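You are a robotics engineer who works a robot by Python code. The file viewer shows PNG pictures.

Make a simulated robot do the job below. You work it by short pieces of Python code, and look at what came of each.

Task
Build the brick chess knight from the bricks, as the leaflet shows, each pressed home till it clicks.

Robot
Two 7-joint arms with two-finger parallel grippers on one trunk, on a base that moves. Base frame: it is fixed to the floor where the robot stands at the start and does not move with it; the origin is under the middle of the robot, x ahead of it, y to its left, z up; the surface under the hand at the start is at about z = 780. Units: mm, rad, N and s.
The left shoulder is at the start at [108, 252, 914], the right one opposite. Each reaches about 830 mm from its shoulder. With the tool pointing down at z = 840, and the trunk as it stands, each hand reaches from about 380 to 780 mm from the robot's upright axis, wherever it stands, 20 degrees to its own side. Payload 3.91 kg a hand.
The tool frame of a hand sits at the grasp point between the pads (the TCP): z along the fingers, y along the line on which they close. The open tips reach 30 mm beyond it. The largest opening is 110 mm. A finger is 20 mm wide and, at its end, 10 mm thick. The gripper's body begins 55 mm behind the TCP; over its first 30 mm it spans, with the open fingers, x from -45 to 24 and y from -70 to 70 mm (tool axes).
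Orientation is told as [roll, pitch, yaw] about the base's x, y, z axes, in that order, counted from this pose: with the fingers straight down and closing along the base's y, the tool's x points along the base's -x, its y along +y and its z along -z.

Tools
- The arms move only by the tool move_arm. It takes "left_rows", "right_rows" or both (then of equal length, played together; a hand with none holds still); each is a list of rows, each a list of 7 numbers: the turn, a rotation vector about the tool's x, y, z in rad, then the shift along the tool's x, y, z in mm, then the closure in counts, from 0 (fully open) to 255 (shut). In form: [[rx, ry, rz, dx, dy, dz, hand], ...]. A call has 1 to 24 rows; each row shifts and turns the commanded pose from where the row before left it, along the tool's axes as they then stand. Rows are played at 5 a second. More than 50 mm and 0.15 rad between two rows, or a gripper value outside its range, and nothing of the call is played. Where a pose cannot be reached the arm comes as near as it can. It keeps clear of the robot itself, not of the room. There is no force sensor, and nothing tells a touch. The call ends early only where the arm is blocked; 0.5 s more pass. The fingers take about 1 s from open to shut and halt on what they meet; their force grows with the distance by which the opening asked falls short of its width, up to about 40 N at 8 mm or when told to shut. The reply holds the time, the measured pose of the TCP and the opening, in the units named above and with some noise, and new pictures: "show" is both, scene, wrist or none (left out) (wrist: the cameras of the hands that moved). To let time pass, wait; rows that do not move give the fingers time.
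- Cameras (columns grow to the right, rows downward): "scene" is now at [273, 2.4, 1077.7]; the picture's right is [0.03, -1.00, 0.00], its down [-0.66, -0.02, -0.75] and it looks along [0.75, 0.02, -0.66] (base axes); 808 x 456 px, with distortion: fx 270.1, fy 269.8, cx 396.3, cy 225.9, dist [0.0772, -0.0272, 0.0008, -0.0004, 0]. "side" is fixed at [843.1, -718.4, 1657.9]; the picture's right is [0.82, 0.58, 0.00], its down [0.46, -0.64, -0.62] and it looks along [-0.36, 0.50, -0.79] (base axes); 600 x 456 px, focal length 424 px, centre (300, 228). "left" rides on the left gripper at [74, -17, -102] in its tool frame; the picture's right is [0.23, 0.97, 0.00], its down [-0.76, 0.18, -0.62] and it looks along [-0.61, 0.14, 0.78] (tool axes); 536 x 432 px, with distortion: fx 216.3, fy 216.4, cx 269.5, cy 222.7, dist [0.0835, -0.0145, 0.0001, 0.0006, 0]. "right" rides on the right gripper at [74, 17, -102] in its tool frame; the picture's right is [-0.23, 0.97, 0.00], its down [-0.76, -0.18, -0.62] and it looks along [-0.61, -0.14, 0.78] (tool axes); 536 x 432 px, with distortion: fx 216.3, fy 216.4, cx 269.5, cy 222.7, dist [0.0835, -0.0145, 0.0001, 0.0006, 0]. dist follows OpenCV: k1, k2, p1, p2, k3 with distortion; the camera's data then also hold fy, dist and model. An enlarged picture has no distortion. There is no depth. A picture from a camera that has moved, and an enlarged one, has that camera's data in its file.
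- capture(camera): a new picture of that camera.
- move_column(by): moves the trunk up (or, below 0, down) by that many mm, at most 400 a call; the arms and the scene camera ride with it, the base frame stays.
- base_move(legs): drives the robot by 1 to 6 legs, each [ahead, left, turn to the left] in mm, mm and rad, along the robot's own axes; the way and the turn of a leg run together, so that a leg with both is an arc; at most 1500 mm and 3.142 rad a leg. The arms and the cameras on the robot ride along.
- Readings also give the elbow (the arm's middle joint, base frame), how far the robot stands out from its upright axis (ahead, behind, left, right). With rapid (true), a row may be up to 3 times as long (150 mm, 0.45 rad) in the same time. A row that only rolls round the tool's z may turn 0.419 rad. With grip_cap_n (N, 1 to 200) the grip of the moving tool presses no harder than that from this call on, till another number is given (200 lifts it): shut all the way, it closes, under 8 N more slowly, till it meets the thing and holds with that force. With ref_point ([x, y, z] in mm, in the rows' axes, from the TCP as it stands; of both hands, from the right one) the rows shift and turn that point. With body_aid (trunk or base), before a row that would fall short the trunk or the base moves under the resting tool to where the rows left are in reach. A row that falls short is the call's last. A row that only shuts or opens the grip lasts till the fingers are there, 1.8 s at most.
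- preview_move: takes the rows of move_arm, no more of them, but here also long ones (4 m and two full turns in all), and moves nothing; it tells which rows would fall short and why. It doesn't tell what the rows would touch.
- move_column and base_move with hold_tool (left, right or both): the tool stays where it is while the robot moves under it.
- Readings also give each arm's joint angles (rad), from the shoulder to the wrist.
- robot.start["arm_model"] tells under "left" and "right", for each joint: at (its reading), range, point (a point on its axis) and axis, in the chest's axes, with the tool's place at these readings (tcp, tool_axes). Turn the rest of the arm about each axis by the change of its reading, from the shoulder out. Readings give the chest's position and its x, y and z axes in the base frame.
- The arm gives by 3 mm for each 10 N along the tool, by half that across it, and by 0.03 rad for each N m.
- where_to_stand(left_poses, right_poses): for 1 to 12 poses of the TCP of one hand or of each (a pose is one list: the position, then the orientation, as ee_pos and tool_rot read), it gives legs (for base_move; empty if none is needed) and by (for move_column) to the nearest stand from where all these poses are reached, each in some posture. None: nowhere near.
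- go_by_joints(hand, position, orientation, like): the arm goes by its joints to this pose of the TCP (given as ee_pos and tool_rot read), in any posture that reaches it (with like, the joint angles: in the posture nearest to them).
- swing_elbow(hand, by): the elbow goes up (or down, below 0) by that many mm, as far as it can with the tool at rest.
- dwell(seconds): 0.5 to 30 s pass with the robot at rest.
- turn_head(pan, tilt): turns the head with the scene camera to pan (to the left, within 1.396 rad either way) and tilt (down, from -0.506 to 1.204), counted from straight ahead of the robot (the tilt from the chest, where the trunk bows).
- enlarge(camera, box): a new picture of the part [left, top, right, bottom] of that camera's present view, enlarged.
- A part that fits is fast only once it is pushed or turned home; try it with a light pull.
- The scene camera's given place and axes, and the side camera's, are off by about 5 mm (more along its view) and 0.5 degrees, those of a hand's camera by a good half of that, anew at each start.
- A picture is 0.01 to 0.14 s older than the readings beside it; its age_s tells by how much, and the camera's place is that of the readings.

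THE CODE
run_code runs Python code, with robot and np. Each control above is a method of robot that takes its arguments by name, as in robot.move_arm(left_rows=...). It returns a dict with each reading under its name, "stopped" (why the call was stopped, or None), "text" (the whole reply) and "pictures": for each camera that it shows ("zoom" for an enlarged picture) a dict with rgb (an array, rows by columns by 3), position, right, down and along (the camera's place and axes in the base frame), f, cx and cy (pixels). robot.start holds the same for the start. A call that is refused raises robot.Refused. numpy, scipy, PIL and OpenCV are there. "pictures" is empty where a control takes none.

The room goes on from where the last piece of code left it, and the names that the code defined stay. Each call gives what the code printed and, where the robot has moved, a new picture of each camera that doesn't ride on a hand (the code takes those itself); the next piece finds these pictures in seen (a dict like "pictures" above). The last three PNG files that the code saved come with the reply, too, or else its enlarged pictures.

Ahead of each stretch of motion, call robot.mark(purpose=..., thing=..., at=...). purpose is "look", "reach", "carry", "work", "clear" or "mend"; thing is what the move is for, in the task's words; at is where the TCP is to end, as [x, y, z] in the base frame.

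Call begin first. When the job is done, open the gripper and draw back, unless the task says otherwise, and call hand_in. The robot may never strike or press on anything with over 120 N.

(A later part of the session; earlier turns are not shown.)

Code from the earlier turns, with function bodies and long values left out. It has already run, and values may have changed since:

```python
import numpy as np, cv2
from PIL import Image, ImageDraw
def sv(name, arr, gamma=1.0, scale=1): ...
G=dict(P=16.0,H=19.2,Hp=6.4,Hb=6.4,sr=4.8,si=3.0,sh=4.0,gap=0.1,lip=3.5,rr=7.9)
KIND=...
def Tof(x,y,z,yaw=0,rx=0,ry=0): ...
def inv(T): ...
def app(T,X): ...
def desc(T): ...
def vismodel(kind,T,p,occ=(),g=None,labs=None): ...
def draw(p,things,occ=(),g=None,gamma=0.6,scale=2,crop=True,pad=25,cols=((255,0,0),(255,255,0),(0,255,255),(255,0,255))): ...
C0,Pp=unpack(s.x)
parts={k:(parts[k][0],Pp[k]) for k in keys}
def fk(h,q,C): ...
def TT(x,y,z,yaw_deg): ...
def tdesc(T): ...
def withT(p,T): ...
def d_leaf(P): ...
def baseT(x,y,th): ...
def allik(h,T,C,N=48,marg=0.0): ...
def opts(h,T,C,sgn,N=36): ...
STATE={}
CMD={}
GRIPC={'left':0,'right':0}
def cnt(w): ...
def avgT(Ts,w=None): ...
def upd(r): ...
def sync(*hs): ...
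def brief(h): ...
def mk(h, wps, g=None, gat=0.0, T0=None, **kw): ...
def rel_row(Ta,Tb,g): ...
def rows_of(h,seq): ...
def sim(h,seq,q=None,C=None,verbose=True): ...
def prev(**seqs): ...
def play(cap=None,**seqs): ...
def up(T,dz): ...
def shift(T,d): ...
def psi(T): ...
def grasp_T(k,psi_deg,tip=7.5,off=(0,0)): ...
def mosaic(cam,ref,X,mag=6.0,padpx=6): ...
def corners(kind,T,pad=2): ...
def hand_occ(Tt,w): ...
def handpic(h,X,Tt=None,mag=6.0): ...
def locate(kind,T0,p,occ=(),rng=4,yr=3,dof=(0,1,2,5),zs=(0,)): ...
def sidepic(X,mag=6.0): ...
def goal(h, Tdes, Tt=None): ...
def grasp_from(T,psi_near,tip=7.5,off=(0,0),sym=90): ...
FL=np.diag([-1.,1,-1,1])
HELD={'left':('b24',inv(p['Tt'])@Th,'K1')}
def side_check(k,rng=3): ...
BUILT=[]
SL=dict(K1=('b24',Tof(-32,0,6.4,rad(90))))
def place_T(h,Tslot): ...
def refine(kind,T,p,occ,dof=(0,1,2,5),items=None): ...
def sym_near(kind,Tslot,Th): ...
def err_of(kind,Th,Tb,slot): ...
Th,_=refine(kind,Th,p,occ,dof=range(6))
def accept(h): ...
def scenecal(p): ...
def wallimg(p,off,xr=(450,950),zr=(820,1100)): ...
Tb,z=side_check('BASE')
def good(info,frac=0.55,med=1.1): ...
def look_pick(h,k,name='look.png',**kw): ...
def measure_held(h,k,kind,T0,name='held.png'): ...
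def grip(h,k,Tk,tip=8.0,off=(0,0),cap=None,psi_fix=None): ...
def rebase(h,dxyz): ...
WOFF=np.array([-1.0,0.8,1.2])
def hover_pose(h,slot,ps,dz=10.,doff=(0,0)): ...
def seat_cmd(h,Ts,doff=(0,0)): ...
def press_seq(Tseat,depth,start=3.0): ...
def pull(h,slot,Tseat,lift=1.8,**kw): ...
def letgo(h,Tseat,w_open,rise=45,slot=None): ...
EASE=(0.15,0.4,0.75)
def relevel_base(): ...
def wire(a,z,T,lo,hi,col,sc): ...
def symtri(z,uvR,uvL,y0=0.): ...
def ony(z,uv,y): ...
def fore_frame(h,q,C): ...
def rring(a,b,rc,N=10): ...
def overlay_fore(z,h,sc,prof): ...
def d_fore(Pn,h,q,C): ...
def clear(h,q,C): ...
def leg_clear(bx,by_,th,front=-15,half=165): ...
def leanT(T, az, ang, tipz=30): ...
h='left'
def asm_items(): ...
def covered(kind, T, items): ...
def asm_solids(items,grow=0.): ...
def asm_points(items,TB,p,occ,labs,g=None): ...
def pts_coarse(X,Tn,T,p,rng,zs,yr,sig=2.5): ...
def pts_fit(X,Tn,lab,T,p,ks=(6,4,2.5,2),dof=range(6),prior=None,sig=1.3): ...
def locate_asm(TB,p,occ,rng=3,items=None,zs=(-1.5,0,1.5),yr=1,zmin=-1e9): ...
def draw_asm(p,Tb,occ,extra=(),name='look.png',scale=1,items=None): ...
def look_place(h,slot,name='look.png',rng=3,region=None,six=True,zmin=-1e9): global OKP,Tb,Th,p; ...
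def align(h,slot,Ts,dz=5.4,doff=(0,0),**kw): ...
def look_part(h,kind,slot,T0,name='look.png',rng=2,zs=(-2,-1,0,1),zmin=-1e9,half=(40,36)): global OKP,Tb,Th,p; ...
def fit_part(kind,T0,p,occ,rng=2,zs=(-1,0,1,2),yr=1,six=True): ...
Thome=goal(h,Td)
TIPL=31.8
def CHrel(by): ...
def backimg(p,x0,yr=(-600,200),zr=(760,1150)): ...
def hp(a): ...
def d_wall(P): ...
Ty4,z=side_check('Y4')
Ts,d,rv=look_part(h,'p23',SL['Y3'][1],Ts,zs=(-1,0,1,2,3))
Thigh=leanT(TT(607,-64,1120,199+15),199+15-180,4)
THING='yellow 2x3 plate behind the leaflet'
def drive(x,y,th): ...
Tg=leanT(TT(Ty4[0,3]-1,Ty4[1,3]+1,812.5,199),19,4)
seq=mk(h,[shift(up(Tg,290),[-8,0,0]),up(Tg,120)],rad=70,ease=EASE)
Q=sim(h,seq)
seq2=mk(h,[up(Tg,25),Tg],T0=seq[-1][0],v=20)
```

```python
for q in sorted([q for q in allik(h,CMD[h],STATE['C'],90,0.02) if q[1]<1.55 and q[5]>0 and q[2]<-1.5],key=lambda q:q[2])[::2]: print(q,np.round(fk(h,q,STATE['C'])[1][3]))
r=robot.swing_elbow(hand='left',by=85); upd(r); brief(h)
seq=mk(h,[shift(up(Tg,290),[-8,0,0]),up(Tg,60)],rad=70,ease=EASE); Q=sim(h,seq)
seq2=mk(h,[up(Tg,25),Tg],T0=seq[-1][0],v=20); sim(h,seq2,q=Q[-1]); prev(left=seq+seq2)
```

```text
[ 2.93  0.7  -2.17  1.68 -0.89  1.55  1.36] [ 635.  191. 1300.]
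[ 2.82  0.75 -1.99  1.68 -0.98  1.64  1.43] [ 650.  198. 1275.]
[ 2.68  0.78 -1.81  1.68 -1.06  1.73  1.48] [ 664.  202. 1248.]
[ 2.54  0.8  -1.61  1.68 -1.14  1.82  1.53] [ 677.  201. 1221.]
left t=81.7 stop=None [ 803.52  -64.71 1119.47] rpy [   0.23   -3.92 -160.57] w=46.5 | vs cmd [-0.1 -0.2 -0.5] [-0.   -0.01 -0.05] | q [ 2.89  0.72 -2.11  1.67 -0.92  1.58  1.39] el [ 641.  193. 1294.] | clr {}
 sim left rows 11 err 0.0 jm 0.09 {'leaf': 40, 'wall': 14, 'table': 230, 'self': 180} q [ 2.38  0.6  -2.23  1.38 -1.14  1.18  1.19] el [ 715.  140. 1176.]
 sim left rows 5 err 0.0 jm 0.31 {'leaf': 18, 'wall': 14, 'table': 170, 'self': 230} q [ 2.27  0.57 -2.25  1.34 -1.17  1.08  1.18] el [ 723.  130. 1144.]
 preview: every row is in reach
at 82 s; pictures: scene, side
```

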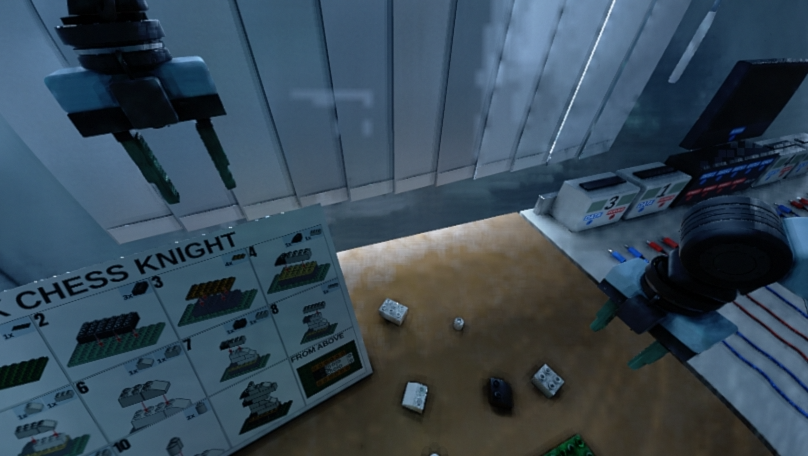

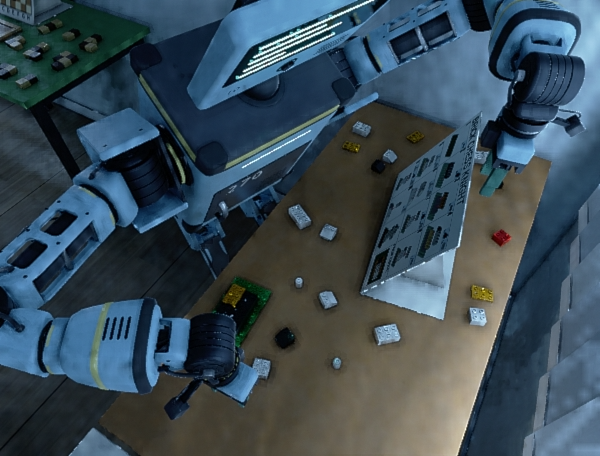

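```python
seq=mk(h,[shift(up(Tg,290),[-14,0,0]),shift(up(Tg,110),[-6,0,0]),up(Tg,40)],rad=70,ease=EASE); Q=sim(h,seq)
play(left=seq)
Tk,p=look_pick(h,'Y4')
z=withT(robot.enlarge(camera='side',box=[400,130,600,330])['pictures']['zoom'],C0['side']); sv('a.png',z['rgb'],0.6,2)
```

```text
sim left rows 11 err 0.0 jm 0.09 {'leaf': 33, 'wall': 14, 'table': 210, 'self': 180} q [ 2.34  0.59 -2.24  1.37 -1.15  1.15  1.19] el [ 718.  137. 1166.]
left t=84.2 stop=None [905.57 -66.37 852.21] rpy [   0.14   -4.2  -161.09] w=46.5 | vs cmd [-0.1 -0.4  0.2] [-0.14 -0.2   0.09] | q [ 2.25  0.64 -2.09  1.37 -1.26  1.22  1.21] el [ 718.  150. 1144.] | clr {'leaf': 31, 'wall': 14}
Y4 xyz [902.94 -67.43 777.91]  rx 0.00 ry 0.00 yaw 19.21 deg {'n': 410, 'N': 426, 'med': 0.34, 's': 0.201} | moved [-1.9  1.   0.9]
at 84 s; pictures: scene, side, look.png, a.png
```

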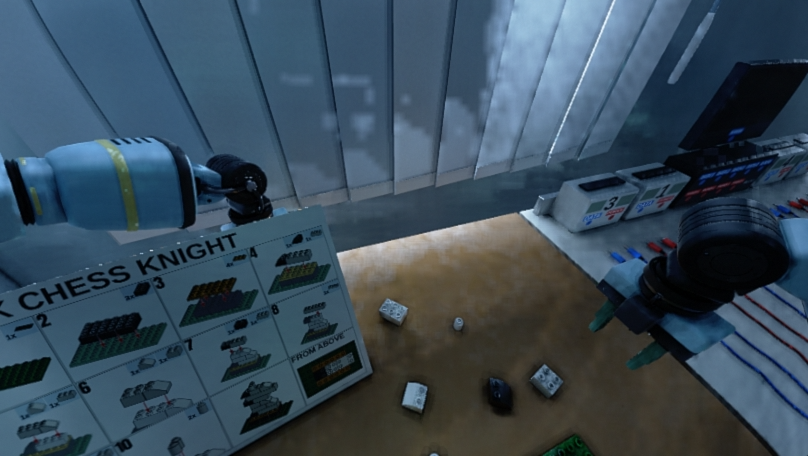

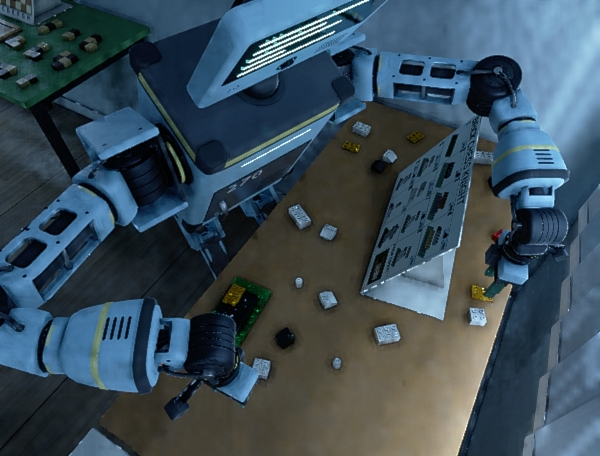

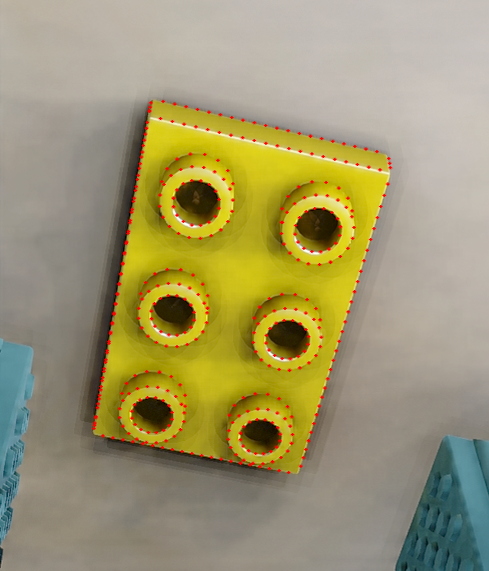

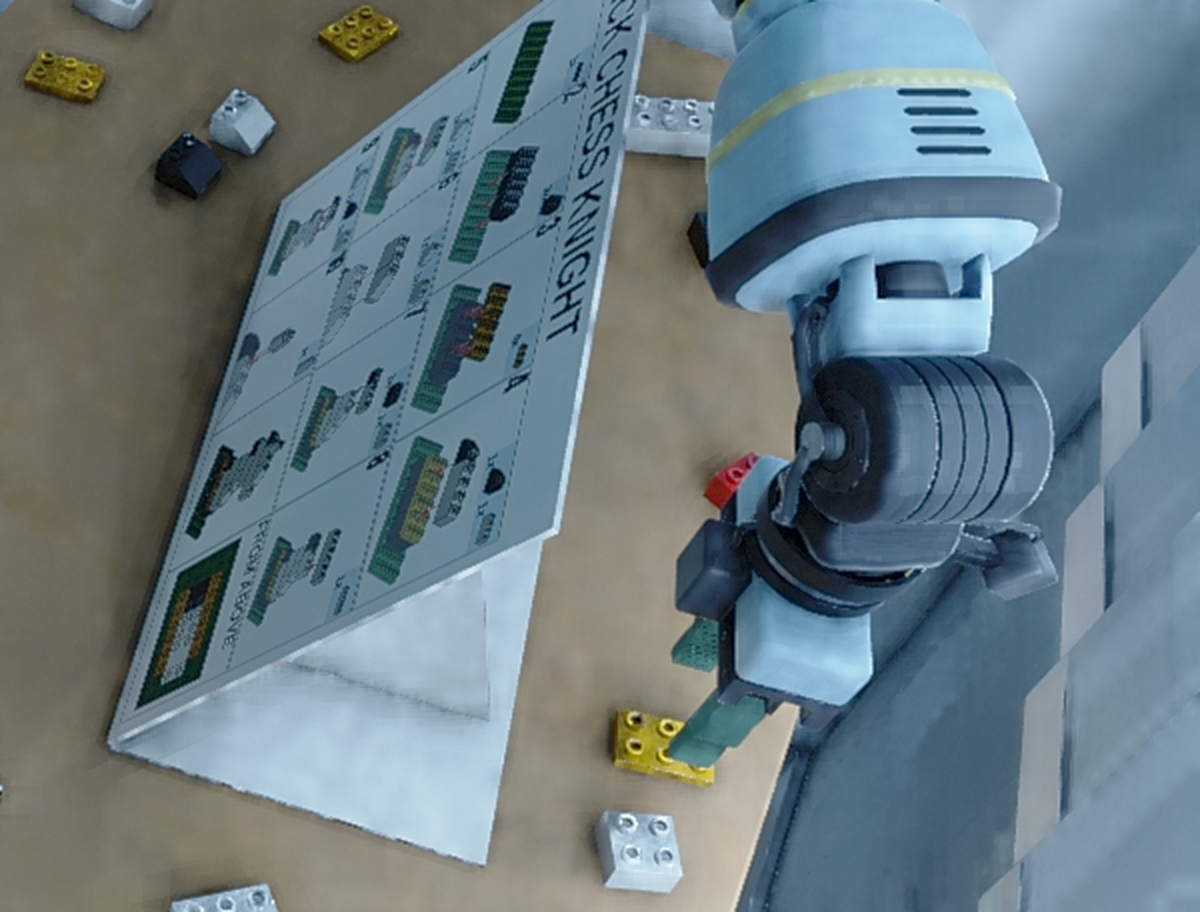

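```python
Td=leanT(grasp_from(Tk,199,tip=3.0,off=(1.0,0)),19.2,5); Tc=goal(h,Td); print(tdesc(Tc))
seq=mk(h,[up(Tc,14),up(Tc,0.3)],v=12,rad=6,ease=(0.3,0.7)); Q=sim(h,seq)
q=Q[-1].copy()
for dq in(0.05,0.1):
    qq=min([x for x in allik(h,seq[-1][0],STATE['C'],180) if x[5]>0 and x[1]<1.55],key=lambda x:abs(x[2]-(q[2]+dq))); print(qq,clear(h,qq,STATE['C']))
if clear(h,q,STATE['C'])['leaf']>11:
    play(left=seq)
    parts['Y4']=('p23',Tk)
    Tk,p=look_pick(h,'Y4'); print('in tool',desc(inv(p['Tt']@FL)@Tk)); print('tip centre above plate bottom',app(inv(Tk)@p['Tt'],[0,0,30]))
```

```text
[906.7  -66.47 811.02] rpy [  -0.14   -4.8  -160.7 ]
 sim left rows 6 err 0.0 jm 0.46 {'leaf': 17, 'wall': 12, 'table': 169, 'self': 236} q [ 2.18  0.61 -2.1   1.31 -1.27  1.17  1.2 ] el [ 723.  139. 1124.]
[ 2.14  0.62 -2.04  1.31 -1.31  1.2   1.21] {'leaf': np.float64(15.266289967105841), 'wall': np.float64(12.299379752897039), 'table': np.float64(169.68759837826224), 'self': np.float64(239.0322692663422)}
[ 2.12  0.63 -2.    1.31 -1.34  1.22  1.21] {'leaf': np.float64(10.386087130091184), 'wall': np.float64(12.299277532870633), 'table': np.float64(169.68594785428968), 'self': np.float64(240.69641217500663)}
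left t=85.7 stop=None [907.27 -65.7  811.64] rpy [  -0.11   -4.68 -160.49] w=46.5 | vs cmd [ 0.8 -0.5 -0.4] [-0.05  0.11 -0.21] | q [ 2.21  0.6  -2.14  1.32 -1.24  1.16  1.2 ] el [ 725.  140. 1128.] | clr {'leaf': 19, 'wall': 11}
Y4 xyz [903.01 -66.9  777.87]  rx 0.00 ry 0.00 yaw 19.23 deg {'n': 402, 'N': 422, 'med': 0.34, 's': 0.186} | moved [ 0.1  0.5 -0. ]
in tool xyz [  1.65  -0.23 -34.02]  rx -0.09 ry -4.68 yaw 179.73 deg
tip centre above plate bottom [[ 1.97 -0.22  3.87]]
at 86 s; pictures: scene, side, look.png
```

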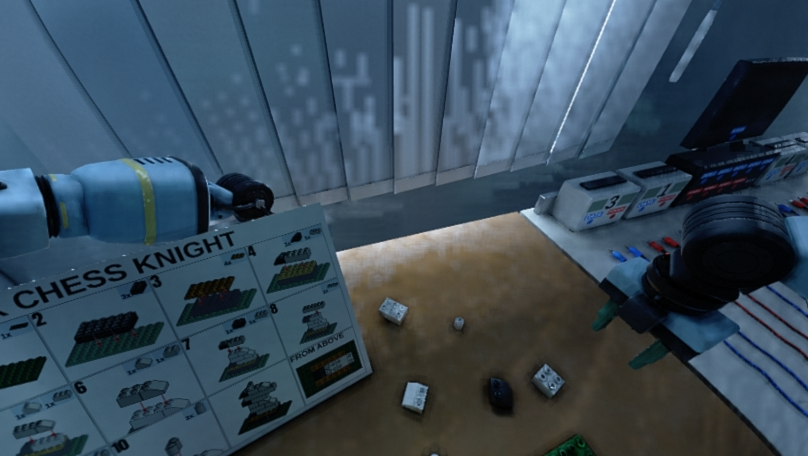

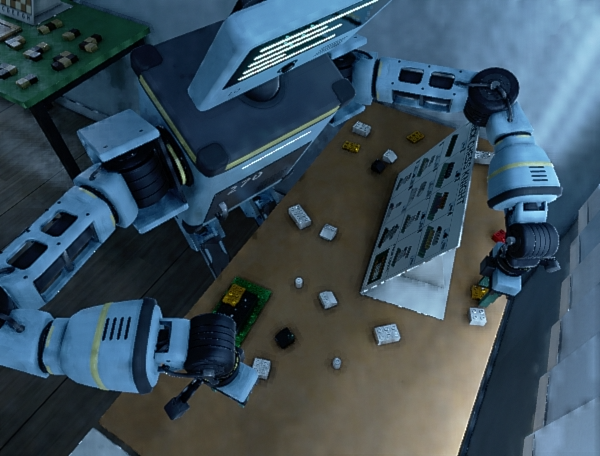

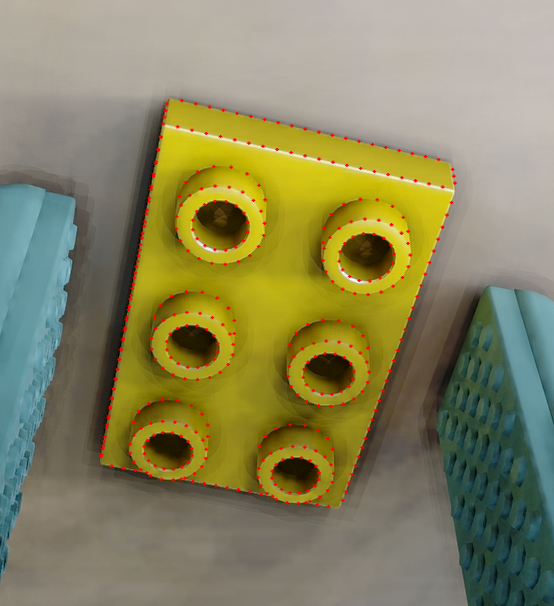

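```python
Tc=up(CMD[h],-1.0)
play(left=[(Tc,cnt(46)),(Tc,255)])
ok=measure_held(h,'Y4','p23',Tk); print('tip',app(inv(HELD[h][1]),[0,0,30]))
if ok and 29.5<STATE['leftw']<32:
    robot.mark(purpose='carry',thing=THING,at=[454,-461,839])
    T0=CMD[h]
    seq=mk(h,[shift(T0,[-4,0,100]),shift(T0,[-12,0,300]),shift(T0,[-85,-15,305])],rad=60,ease=(0.25,0.6)); Q=sim(h,seq)
    print([int(app(T,[0,0,33])[0][2]) for T,g in seq],[int(d_leaf(app(T,[[0,0,33]]))[0]) for T,g in seq])
    play(left=seq)
    measure_held(h,'Y4','p23',STATE[h]@HELD[h][1])
```

```text
left t=86.4 stop=None [907.22 -65.77 811.38] rpy [  -0.11   -4.66 -160.53] w=30.7 | vs cmd [ 0.6 -0.5 -1.1] [-0.04  0.13 -0.17] | q [ 2.21  0.6  -2.14  1.32 -1.25  1.16  1.2 ] el [ 725.  139. 1128.] | clr {'leaf': 18, 'wall': 11}
held {'n': 333, 'N': 355, 'med': 0.39, 's': 0.171} in tool xyz [  0.9    0.06 -32.66]  rx -0.15 ry -4.66 yaw -179.52 deg
tip [[1.11 0.05 2.58]]
 sim left rows 11 err 0.0 jm 0.20 {'leaf': 21, 'wall': 12, 'table': 178, 'self': 185} q [ 2.76  0.68 -1.97  1.57 -0.98  1.65  1.4 ] el [ 664.  177. 1272.]
[787, 812, 853, 895, 936, 977, 1018, 1059, 1080, 1081, 1082] [85, 84, 82, 81, 79, 77, 76, 73, 60, 51, 50]
left t=89.0 stop=None [ 820.85  -81.22 1116.06] rpy [  -0.13   -4.72 -160.53] w=30.7 | vs cmd [-0.8 -0.5 -0.7] [-0.03  0.08 -0.17] | q [ 2.75  0.69 -1.96  1.58 -0.99  1.66  1.41] el [ 664.  177. 1268.] | clr {}
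held {'n': 298, 'N': 355, 'med': 0.48, 's': 0.165} in tool xyz [  0.98   0.05 -32.75]  rx -0.15 ry -4.66 yaw -179.51 deg
at 89 s; pictures: scene, side, held.png
```

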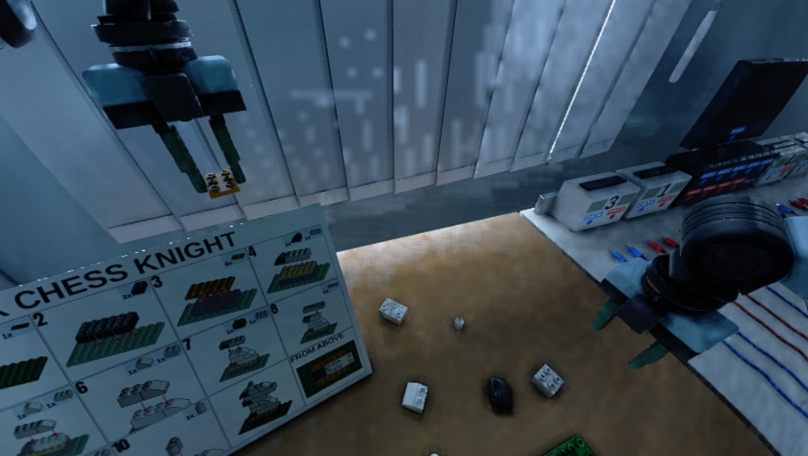

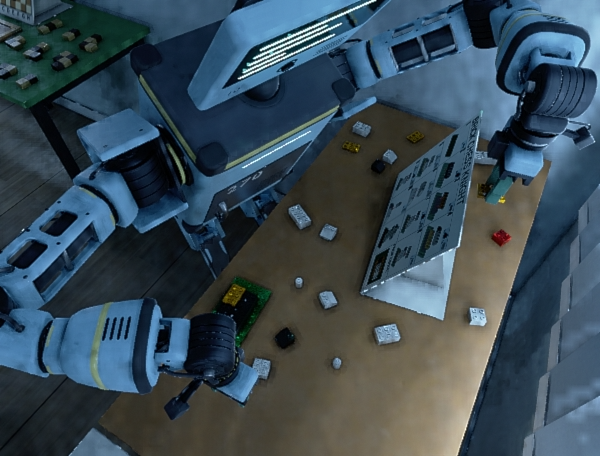

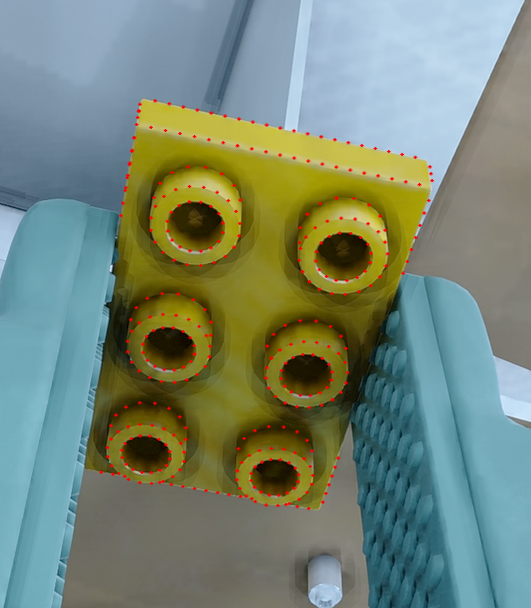

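```python
def measure_held(h,k,kind,T0,name='held.png',six=True):
    p=handpic(h,corners(kind,T0,8)); occ=hand_occ(p['Tt'],p['w'])
    Th,info=locate(kind,T0,p,occ,rng=3,zs=(-1,0,1))
    X,Tn,lab,v=vismodel(kind,Th,p,occ,labs=(0,1,3,4,5))
    if kind!='round' and six:
        Th,info=pts_fit(X[v],Tn[v],lab[v],Th,p,ks=(7,5,3,2.5),prior=3.0)
        Th,info=fit_part(kind,Th,p,occ,rng=0.5,zs=(0,),yr=0)
    print('held',info,'in tool',desc(inv(p['Tt']@FL)@Th))
    Image.fromarray(draw(p,[(kind,Th)],occ,scale=1,pad=100)).save(name)
    HELD[h]=(kind,inv(p['Tt'])@Th,k); return good(info,0.45)
measure_held(h,'Y4','p23',STATE[h]@HELD[h][1]); print('tip',app(inv(HELD[h][1]),[0,0,30]))
r=drive(120,-305,0.0)
```

```text
held {'n': 205, 'N': 216, 'med': 0.26, 's': 0.169} in tool xyz [  1.14   0.09 -32.98]  rx -0.18 ry -4.48 yaw -179.52 deg
tip [[1.37 0.07 2.88]]
base [119.3, -307.3, 0.002] None [170.8, -307.7, 1116.4] t 91.3
left t=91.3 stop=None [ 628.37  -73.89 1116.82] rpy [  -0.21   -4.63 -145.7 ] w=30.7 | vs cmd [0. 0. 0.] [0. 0. 0.] | q [ 2.75  0.69 -1.96  1.57 -0.99  1.66  1.41] el [ 407.  135. 1269.] | clr {}
right t=91.3 stop=None [ 544.24 -626.63  895.81] rpy [  0.09   0.07 112.99] w=48.3 | vs cmd [0. 0. 0.] [0. 0. 0.] | q [ 2.28  1.18 -1.88  2.13  1.57 -1.43 -1.02] el [ 341. -857. 1129.] | clr {}
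at 91 s; pictures: scene, side, held.png
```

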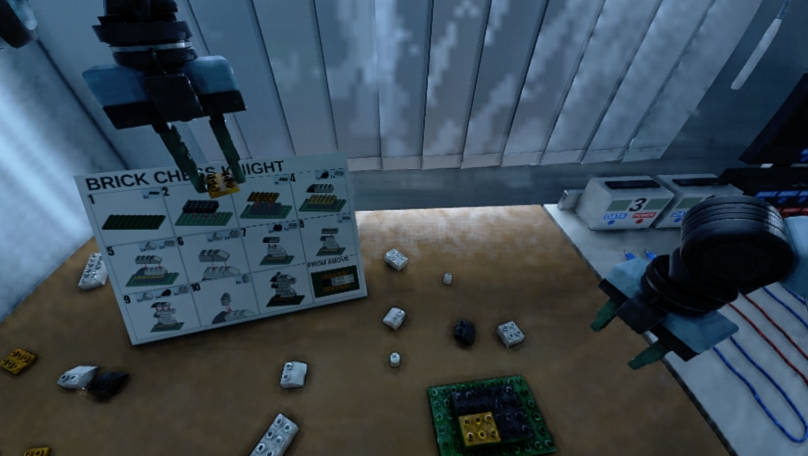

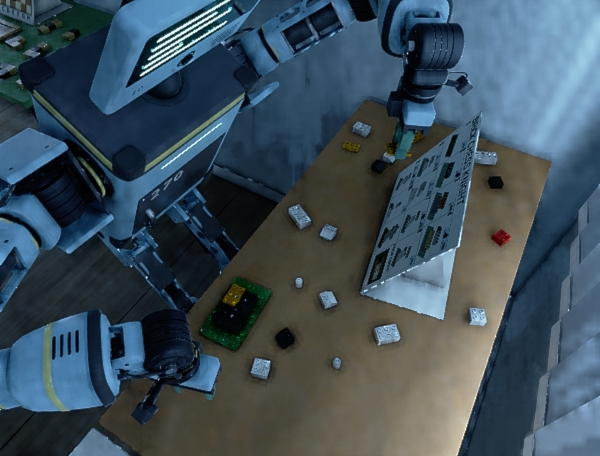

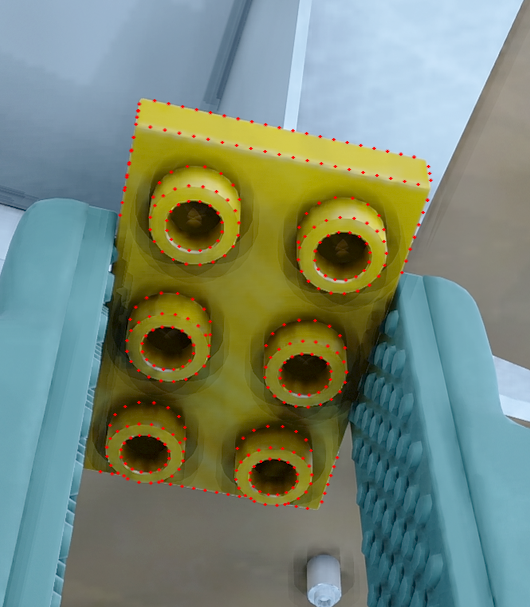

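```python
def hover_pose(h,slot,ps,dz=10.,doff=(0,0)):
    kind,Tin,_=HELD[h]; TB=parts['BASE'][1]; Ts=TB@Tof(doff[0],doff[1],dz)@slot
    if kind=='round':
        T=TT(0,0,0,ps); T[:3,3]=Ts[:3,3]-T[:3,:3]@Tin[:3,3]; return T
    best=min((Ts@Tof(0,0,0,a)@inv(Tin) for a in((0,) if kind=='slope' else np.arange(4)*np.pi/2 if KIND[kind][0]==KIND[kind][1] else (0,np.pi))),key=lambda T:abs((psi(T)-ps+180)%360-180))
    return best
Tp=hover_pose(h,SL['Y4'][1],98,dz=11,doff=(2,0)); Tv=hover_pose(h,SL['Y4'][1],98,dz=60,doff=(-8,8)); print(tdesc(Tp))
seq=mk(h,[leanT(TT(540,-280,1010,150),-30,4.5),Tv,Tp],rad=60,ease=EASE); sim(h,seq)
play(left=seq)
Ts,d,rv=look_place(h,SL['Y4'][1])
if OKP and np.abs(d[:2]).max()<5 and np.abs(rv).max()<1.5:
    Ts,d,rv=align(h,SL['Y4'][1],Ts,dz=5.6,doff=(0.6,0))
```

```text
[ 452.51 -467.05  848.09] rpy [-0.14 -4.48 98.72]
 sim left rows 20 err 0.0 jm 0.06 {'leaf': 137, 'wall': 281, 'table': 206, 'self': 59} q [ 2.22 -0.34 -1.89  1.51 -1.38  1.29  0.37] el [ 491. -193. 1139.]
left t=96.3 stop=None [ 451.51 -466.33  848.31] rpy [ 0.06 -4.15 98.57] w=30.7 | vs cmd [-0.9  0.9 -0.2] [-0.19  0.33  0.15] | q [ 1.97 -0.28 -1.7   1.52 -1.64  1.53  0.39] el [ 498. -178. 1071.] | clr {}
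held {'n': 195, 'N': 216, 'med': 0.26, 's': 0.161} slip xyz [0.02 0.08 0.09]  rx 0.03 ry 0.03 yaw -0.10 deg
build xyz [ 464.24 -435.33  778.76]  rx -0.08 ry -0.00 yaw -80.70 deg {'n': 493, 'N': 512, 'med': 0.47, 's': 0.141}
ERR in plate frame [ 1.04 -1.63 11.22] rot deg [-0.1  -0.3  -0.35]
left t=97.1 stop=None [ 454.2  -464.6   843.39] rpy [-0.06 -4.67 99.04] w=30.7 | vs cmd [-1.9 -0.4 -0.8] [-0.19  0.11  0.03] | q [ 1.97 -0.28 -1.69  1.51 -1.65  1.55  0.39] el [ 499. -175. 1065.] | clr {}
held {'n': 195, 'N': 216, 'med': 0.27, 's': 0.168} slip xyz [-0.06 -0.   -0.05]  rx 0.02 ry 0.03 yaw -0.01 deg
build xyz [ 464.72 -434.55  778.92]  rx 0.08 ry 0.05 yaw -80.75 deg {'n': 508, 'N': 536, 'med': 0.4, 's': 0.151}
ERR in plate frame [0.09 0.86 6.17] rot deg [-0.11  0.2   0.16]
at 97 s; pictures: scene, side, look.png
```

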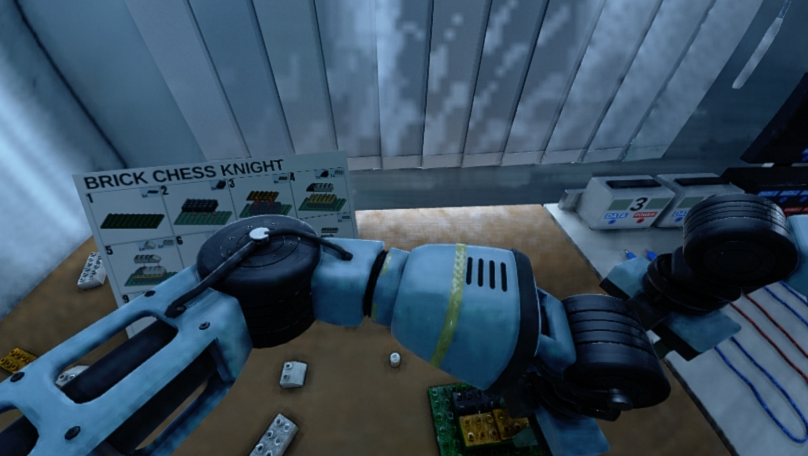

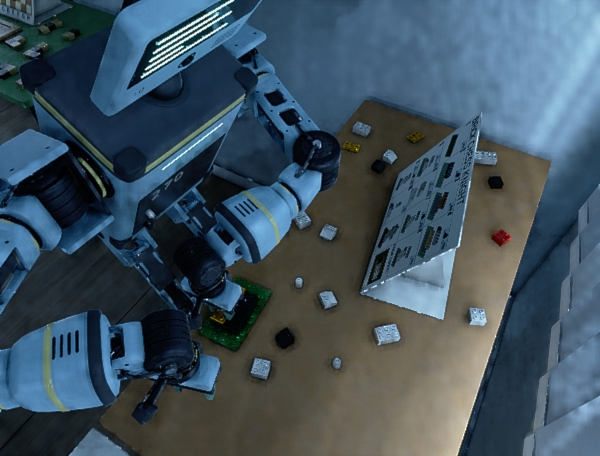

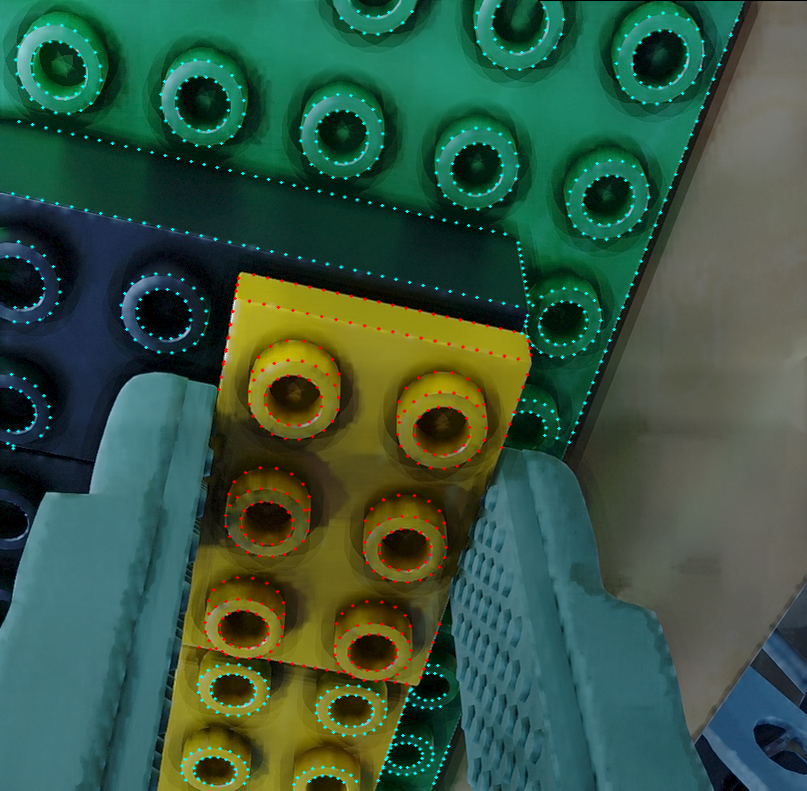

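```python
accept(h); Tseat=seat_cmd(h,Ts,(0.1,0))
robot.mark(purpose='work',thing=THING,at=[float(v) for v in np.round(Tseat[:3,3])])
play(left=[(up(Tseat,z),255) for z in(5.2,3.5,1,-1.5)])
Ts,d,rv=look_place(h,SL['Y4'][1],rng=1.5)
def finger_press(h,kind,slot,Ts,Tlast,Tseat,zneutral,wopen,wpress,depth=12.5,off=(0,0),upto=16,ps=None):
    # let go of a started plate, set the fingertips on its studs and press
    TB=parts['BASE'][1]; top=G[KIND[kind][2]]+G['sh']
    Ttop=Ts@Tof(off[0],off[1],top+TIPL); Td=TT(*Ttop[:3,3],psi(STATE[h]) if ps is None else ps)
    Th_=Td.copy(); Th_[:3,3]+=(CMD[h][:3,3]-STATE[h][:3,3])*[1,1,0]
    Tn=up(Tseat,zneutral); go,gp=cnt(wopen),cnt(wpress)
    Tm=avgT([up(Tn,7),up(Th_,9)],[0.7,0.3]); Tm[2,3]=Tn[2,3]+8
    play(**{h:[(Tn,255),(Tn,go),(Tm,go),(up(Th_,8),go),(up(Th_,8),gp)]})
    Ts2,d,rv=look_part(h,kind,slot,Tlast,zs=(-1.5,-0.5,0.5))
    if not(OKP and np.abs(d[:2]).max()<0.8 and d[2]<3.7 and abs(rv[2])<1.2): print('NOT PRESSED'); return None
    parts['BASE']=('base',Tb); Ttop=Ts2@Tof(off[0],off[1],top+TIPL); Thome=goal(h,TT(*Ttop[:3,3],psi(STATE[h])))
    play(**{h:[(up(Thome,z),gp) for z in(4.5,1,-3,-7,-10.5,-depth)]})
    Ts2,d,rv=look_part(h,kind,slot,Ts2,zs=(-1,0,1,2,3))
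    return Thome,Ts2,d,rv
if OKP and np.abs(d[:2]).max()<0.6 and d[2]<3.5:
    accept(h); res_=finger_press(h,'p23',SL['Y4'][1],Ts,Th.copy(),Tseat,2.6,39,10)
```

```text
left t=98.0 stop=None [ 453.05 -465.67  839.92] rpy [-0.69 -4.39 99.02] w=30.7 | vs cmd [-1.2 -0.1 -5. ] [ 0.33  0.18 -0.09] | q [ 1.96 -0.29 -1.7   1.51 -1.66  1.54  0.4 ] el [ 496. -181. 1064.] | clr {}
held {'n': 196, 'N': 216, 'med': 0.26, 's': 0.157} slip xyz [ 0.11 -0.02  0.13]  rx 0.01 ry -0.07 yaw 0.02 deg
build xyz [ 464.72 -435.96  778.75]  rx 0.06 ry -0.03 yaw -80.54 deg {'n': 467, 'N': 495, 'med': 0.49, 's': 0.143}
ERR in plate frame [-0.18  0.01  2.94] rot deg [ 0.55 -0.07 -0.11]
left t=100.1 stop=None [ 453.37 -462.13  854.5 ] rpy [ 0.11  0.07 98.96] w=9.7 | vs cmd [-0.8 -0.6 -0.2] [-0.11  0.07  0.06] | q [ 1.94 -0.23 -1.65  1.6  -1.7   1.52  0.41] el [ 504. -156. 1062.] | clr {}
part {'n': 187, 'N': 201, 'med': 0.22, 's': 0.183} in tool xyz [ -0.44  -1.35 -47.12]  rx 0.79 ry -0.05 yaw -179.56 deg
build xyz [ 466.49 -436.21  778.45]  rx 0.06 ry -0.19 yaw -80.48 deg {'n': 490, 'N': 502, 'med': 0.42, 's': 0.144}
ERR in plate frame [-0.    0.05  3.27] rot deg [ 0.62  0.07 -0.12]
left t=101.6 stop=None [ 454.32 -462.67  845.85] rpy [-0.02  0.34 98.9 ] w=9.8 | vs cmd [ -0.5  -0.3 -12.4] [-0.09  0.42  0.12] | q [ 1.93 -0.23 -1.67  1.58 -1.72  1.51  0.41] el [ 502. -160. 1059.] | clr {}
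part {'n': 133, 'N': 160, 'med': 0.31, 's': 0.156} in tool xyz [  0.02   0.21 -42.1 ]  rx 0.12 ry 0.39 yaw -179.58 deg
build xyz [ 466.   -436.68  778.26]  rx 0.07 ry -0.04 yaw -80.57 deg {'n': 482, 'N': 519, 'med': 0.45, 's': 0.14}
ERR in plate frame [-0.02  0.05 -0.11] rot deg [ 0.07  0.08 -0.12]
at 102 s; pictures: scene, side, look.png
```

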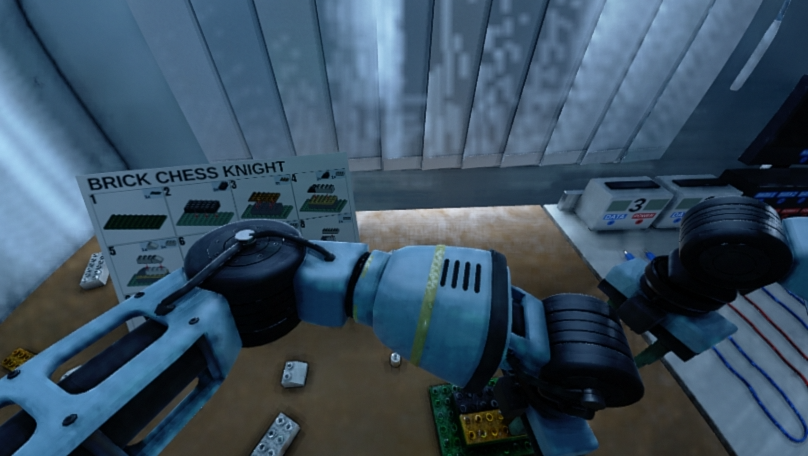

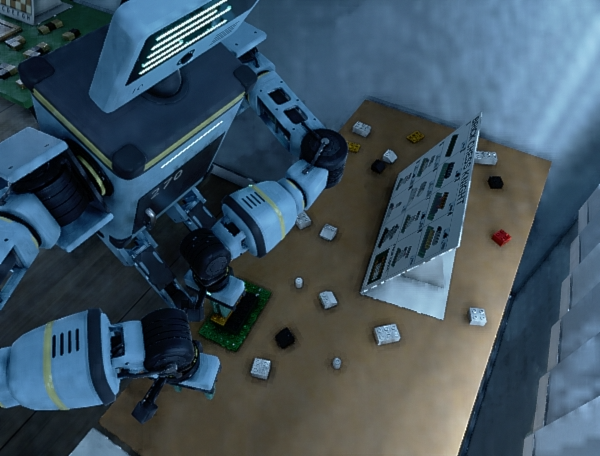

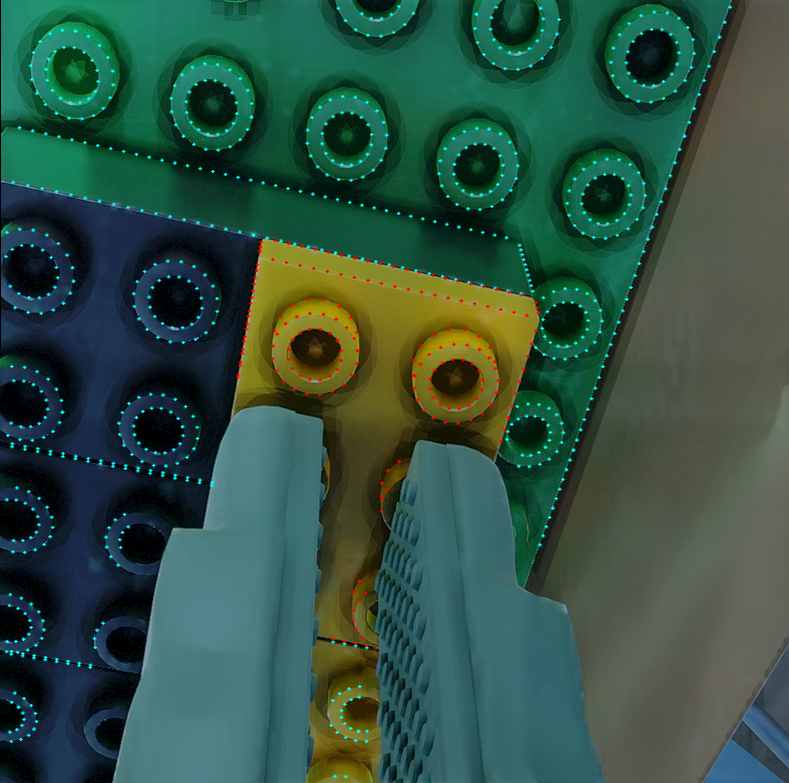

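```python
Thome=res_[0]
def liftoff(h,nm,kind,Thome,wnext,check=True):
    robot.mark(purpose='clear',thing=THING,at=[float(v) for v in np.round(up(Thome,32)[:3,3])])
    g=GRIPC[h]; play(**{h:[(up(Thome,-5),g),(up(Thome,4),g),(up(Thome,19),cnt(wnext)),(up(Thome,32),cnt(wnext))]})
    Ts,d,rv=look_part(h,kind,SL[nm][1],parts['BASE'][1]@SL[nm][1],zs=(-1,0,1,2,3))
    ok=OKP and abs(d[2])<0.4
    if ok: BUILT.append((kind,SL[nm][1],nm)); parts.pop(nm); HELD[h]=None; parts['BASE']=('base',Tb); relevel_base()
    return ok
if liftoff(h,'Y4','p23',Thome,56):
    THING='third yellow 2x3 plate'
    Tg=shift(grasp_T('Y1',100.9,tip=8.4),WOFF)
    robot.mark(purpose='reach',thing=THING,at=[float(v) for v in np.round(Tg[:3,3])])
    seq=mk(h,[TT(500,-200,895,100),TT(490,80,885,101),shift(up(Tg,45),[15,-15,0]),up(Tg,12)],rad=70,ease=EASE); sim(h,seq)
    play(left=seq)
    Tk,p=look_pick(h,'Y1'); print('tip',app(inv(Tk)@p['Tt'],[0,0,30]))
```

```text
left t=103.0 stop=None [ 453.85 -461.71  878.07] rpy [ 0.1   0.03 99.01] w=55.9 | vs cmd [-1.5  0.  -0.1] [-0.21  0.1   0.01] | q [ 1.98 -0.22 -1.61  1.61 -1.67  1.56  0.42] el [ 503. -157. 1075.] | clr {}
part {'n': 210, 'N': 216, 'med': 0.23, 's': 0.19} in tool xyz [ -0.93  -0.26 -74.19]  rx 0.12 ry -0.08 yaw -179.59 deg
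build xyz [ 465.85 -436.31  778.23]  rx -0.15 ry -0.04 yaw -80.45 deg {'n': 755, 'N': 780, 'med': 0.38, 's': 0.154}
ERR in plate frame [ 0.04  0.01 -0.01] rot deg [ 0.18 -0.06 -0.13]
 sim left rows 20 err 0.0 jm 0.18 {'leaf': 114, 'wall': 115, 'table': 187, 'self': 102} q [ 1.91  1.92 -1.76  2.24 -1.75  1.26 -1.04] el [ 102.  268. 1117.]
left t=107.5 stop=None [385.21 197.82 827.58] rpy [ -0.14   0.01 100.77] w=55.9 | vs cmd [-0.3  0.9  1. ] [0.14 0.01 0.13] | q [ 1.93  1.92 -1.79  2.24 -1.76  1.26 -1.04] el [ 100.  266. 1117.] | clr {}
Y1 xyz [385.42 197.47 777.78]  rx 0.00 ry 0.00 yaw 11.04 deg {'n': 371, 'N': 404, 'med': 0.38, 's': 0.147} | moved [-1.7  0.6  0.8]
tip [[-0.07  0.37 19.8 ]]
at 107 s; pictures: scene, side, look.png
```

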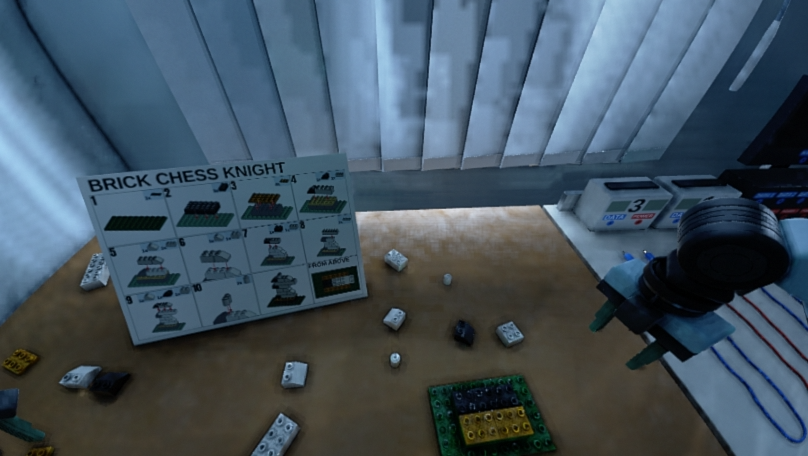

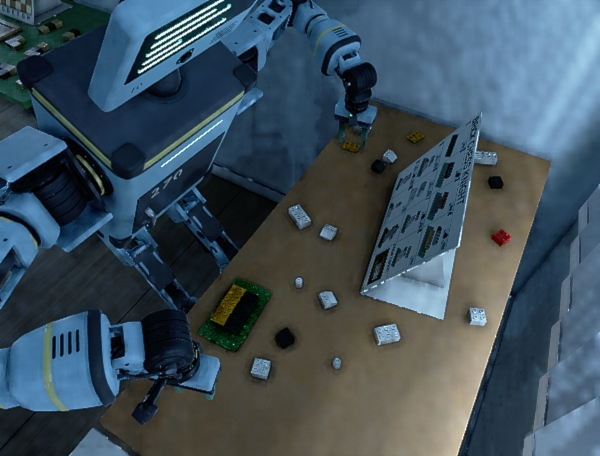

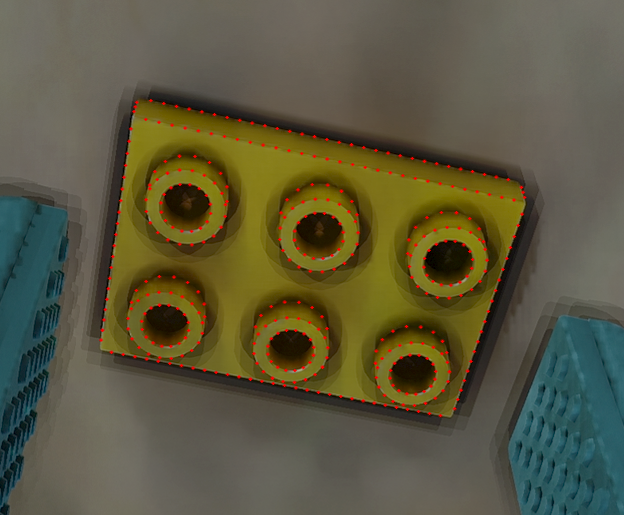

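```python
def lower_to(h,k,Tk,tip,off=(0,0),bias=0.):
    Td=grasp_from(Tk,psi(STATE[h]),tip=tip,off=off); Tc=up(goal(h,Td),bias)
    play(**{h:mk(h,[Tc],v=6,ease=(0.5,))}); parts[k]=(parts[k][0],Tk)
    Tk,p=look_pick(h,k); t=app(inv(Tk)@p['Tt'],[0,0,30])[0]; print('tip',t); return Tk,t,p
Tk,t,p=lower_to(h,'Y1',Tk,8.4,bias=-0.4)
```

```text
left t=108.5 stop=None [386.79 198.04 816.03] rpy [ -0.1    0.05 101.2 ] w=55.9 | vs cmd [-0.6 -0.6  0.8] [ 0.25  0.07 -0.04] | q [ 1.92  1.9  -1.82  2.22 -1.78  1.22 -1.02] el [ 104.  271. 1115.] | clr {}
Y1 xyz [385.85 198.33 778.09]  rx 0.00 ry 0.00 yaw 10.99 deg {'n': 363, 'N': 404, 'med': 0.38, 's': 0.153} | moved [0.4 0.9 0.3]
tip [ 0.93 -0.49  7.95]
at 108 s; pictures: scene, side, look.png
```

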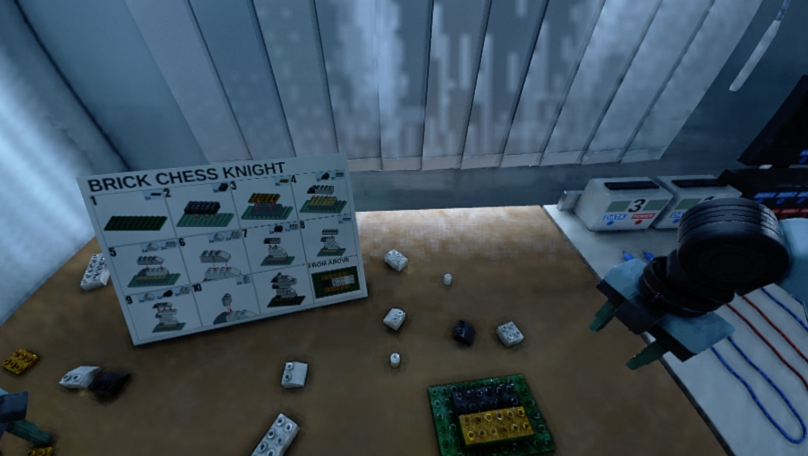

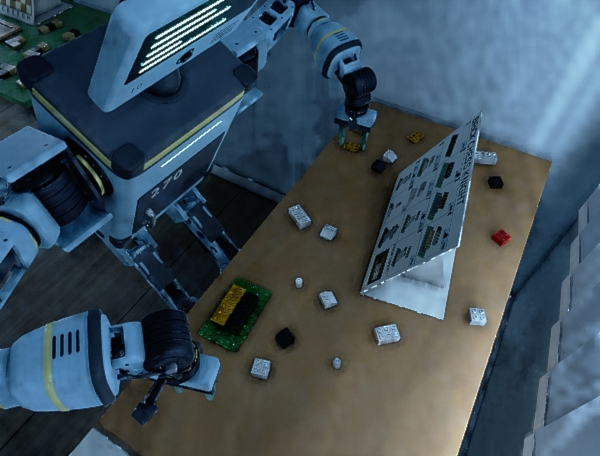

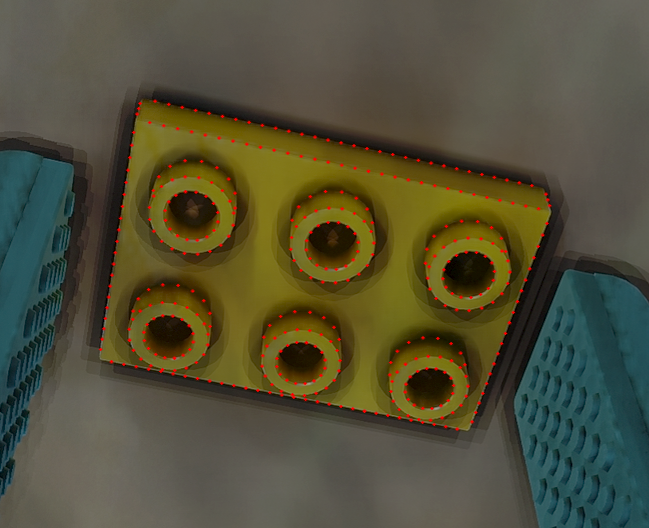

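```python
Tc=up(CMD[h],0.3)
play(cap=25,left=[(Tc,GRIPC[h]),(Tc,255)])
ok=measure_held(h,'Y1','p23',Tk); print('tip',app(inv(HELD[h][1]),[0,0,30]))
```

```text
left t=109.6 stop=None [385.97 197.76 816.26] rpy [ -0.02   0.05 101.22] w=40.7 | vs cmd [-0.5  0.2  0.8] [ 0.17  0.07 -0.05] | q [ 1.92  1.9  -1.82  2.23 -1.78  1.23 -1.02] el [ 105.  267. 1117.] | clr {}
held {'n': 181, 'N': 196, 'med': 0.24, 's': 0.149} in tool xyz [  0.56  -0.04 -38.58]  rx 0.42 ry -0.54 yaw -90.20 deg
tip [[ 0.04 -0.5   8.59]]
at 110 s; pictures: scene, side, held.png
```

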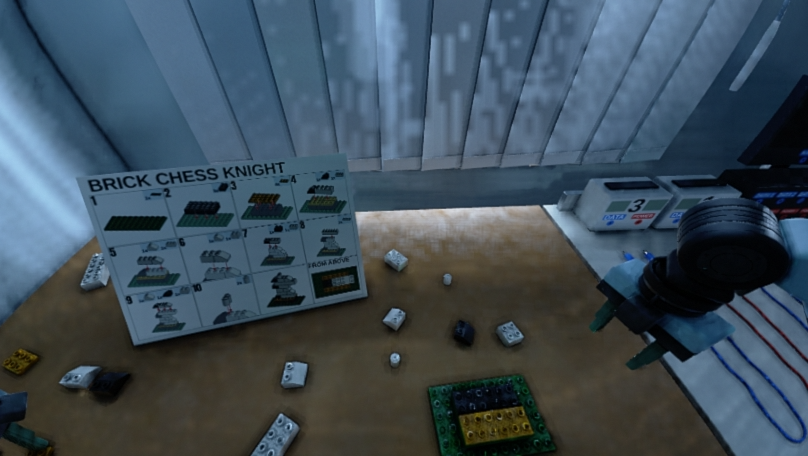

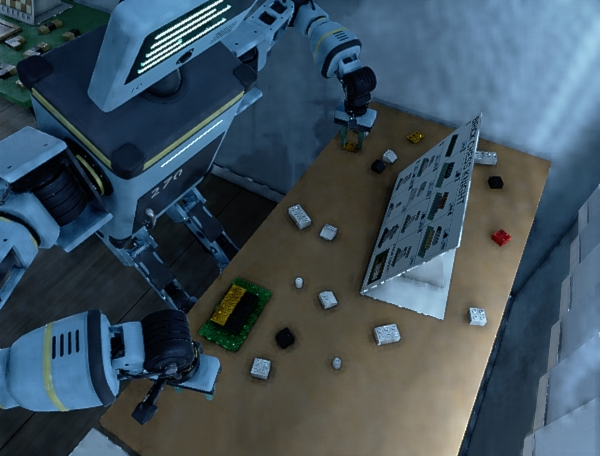

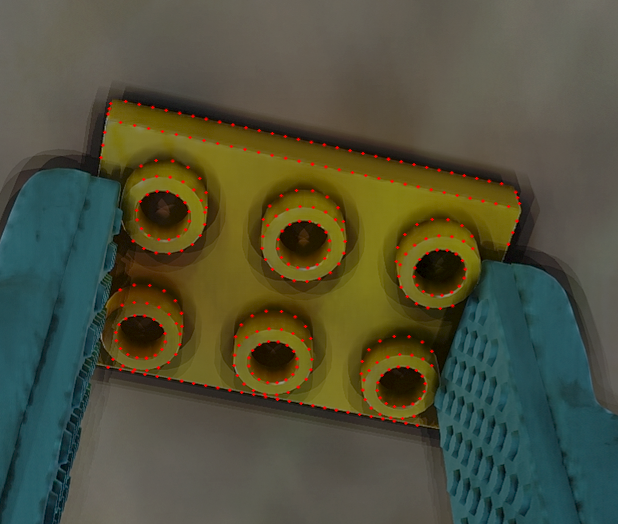

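```python
Tp=hover_pose(h,SL['Y1'][1],9,dz=11,doff=(0,2)); Tv=hover_pose(h,SL['Y1'][1],9,dz=45,doff=(-20,6)); print(tdesc(Tp)); T0=CMD[h]
seq=mk(h,[shift(T0,[12,-12,60]),TT(490,60,885,80),TT(505,-200,890,40),Tv,Tp],rad=60,ease=EASE); sim(h,seq)
robot.mark(purpose='carry',thing=THING,at=[float(v) for v in np.round(up(Tp,-11)[:3,3])])
play(left=seq)
Ts,d,rv=look_place(h,SL['Y1'][1])
if OKP and np.abs(d[:2]).max()<5 and np.abs(rv).max()<1.5:
    Ts,d,rv=align(h,SL['Y1'][1],Ts,dz=5.3,doff=(0,0.7))
```

```text
[ 479.4  -410.02  853.89] rpy [0.54 0.42 9.75]
 sim left rows 20 err 0.0 jm 0.19 {'leaf': 120, 'wall': 116, 'table': 182, 'self': 122} q [ 1.96 -0.06 -1.67  1.71 -1.68  1.5  -1.19] el [ 516. -106. 1070.]
left t=114.0 stop=None [ 479.22 -410.11  854.39] rpy [0.37 0.36 9.72] w=40.7 | vs cmd [ 0.2 -0.  -0.5] [ 0.17 -0.06  0.03] | q [ 1.95 -0.06 -1.65  1.71 -1.7   1.52 -1.19] el [ 513. -105. 1061.] | clr {}
held {'n': 192, 'N': 196, 'med': 0.47, 's': 0.174} slip xyz [-0.04  0.11 -0.13]  rx -0.13 ry 0.16 yaw 0.09 deg
build xyz [ 466.78 -437.6   778.26]  rx 0.17 ry 0.01 yaw -80.63 deg {'n': 515, 'N': 549, 'med': 0.53, 's': 0.154}
ERR in plate frame [-1.36  1.29 11.77] rot deg [-0.24 -0.01  0.24]
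left t=114.8 stop=None [ 478.71 -410.96  847.44] rpy [0.37 0.52 9.37] w=40.7 | vs cmd [ 0.1  0.5 -0. ] [0.17 0.34 0.13] | q [ 1.94 -0.07 -1.66  1.71 -1.71  1.52 -1.2 ] el [ 516. -105. 1056.] | clr {}
held {'n': 194, 'N': 196, 'med': 0.39, 's': 0.176} slip xyz [ 0.01 -0.08  0.08]  rx -0.04 ry 0.03 yaw -0.01 deg
build xyz [ 466.7  -437.26  777.51]  rx 0.04 ry 0.04 yaw -80.46 deg {'n': 505, 'N': 533, 'med': 0.48, 's': 0.152}
ERR in plate frame [-0.21  0.47  5.66] rot deg [-0.32 -0.01 -0.29]
at 115 s; pictures: scene, side, look.png
```

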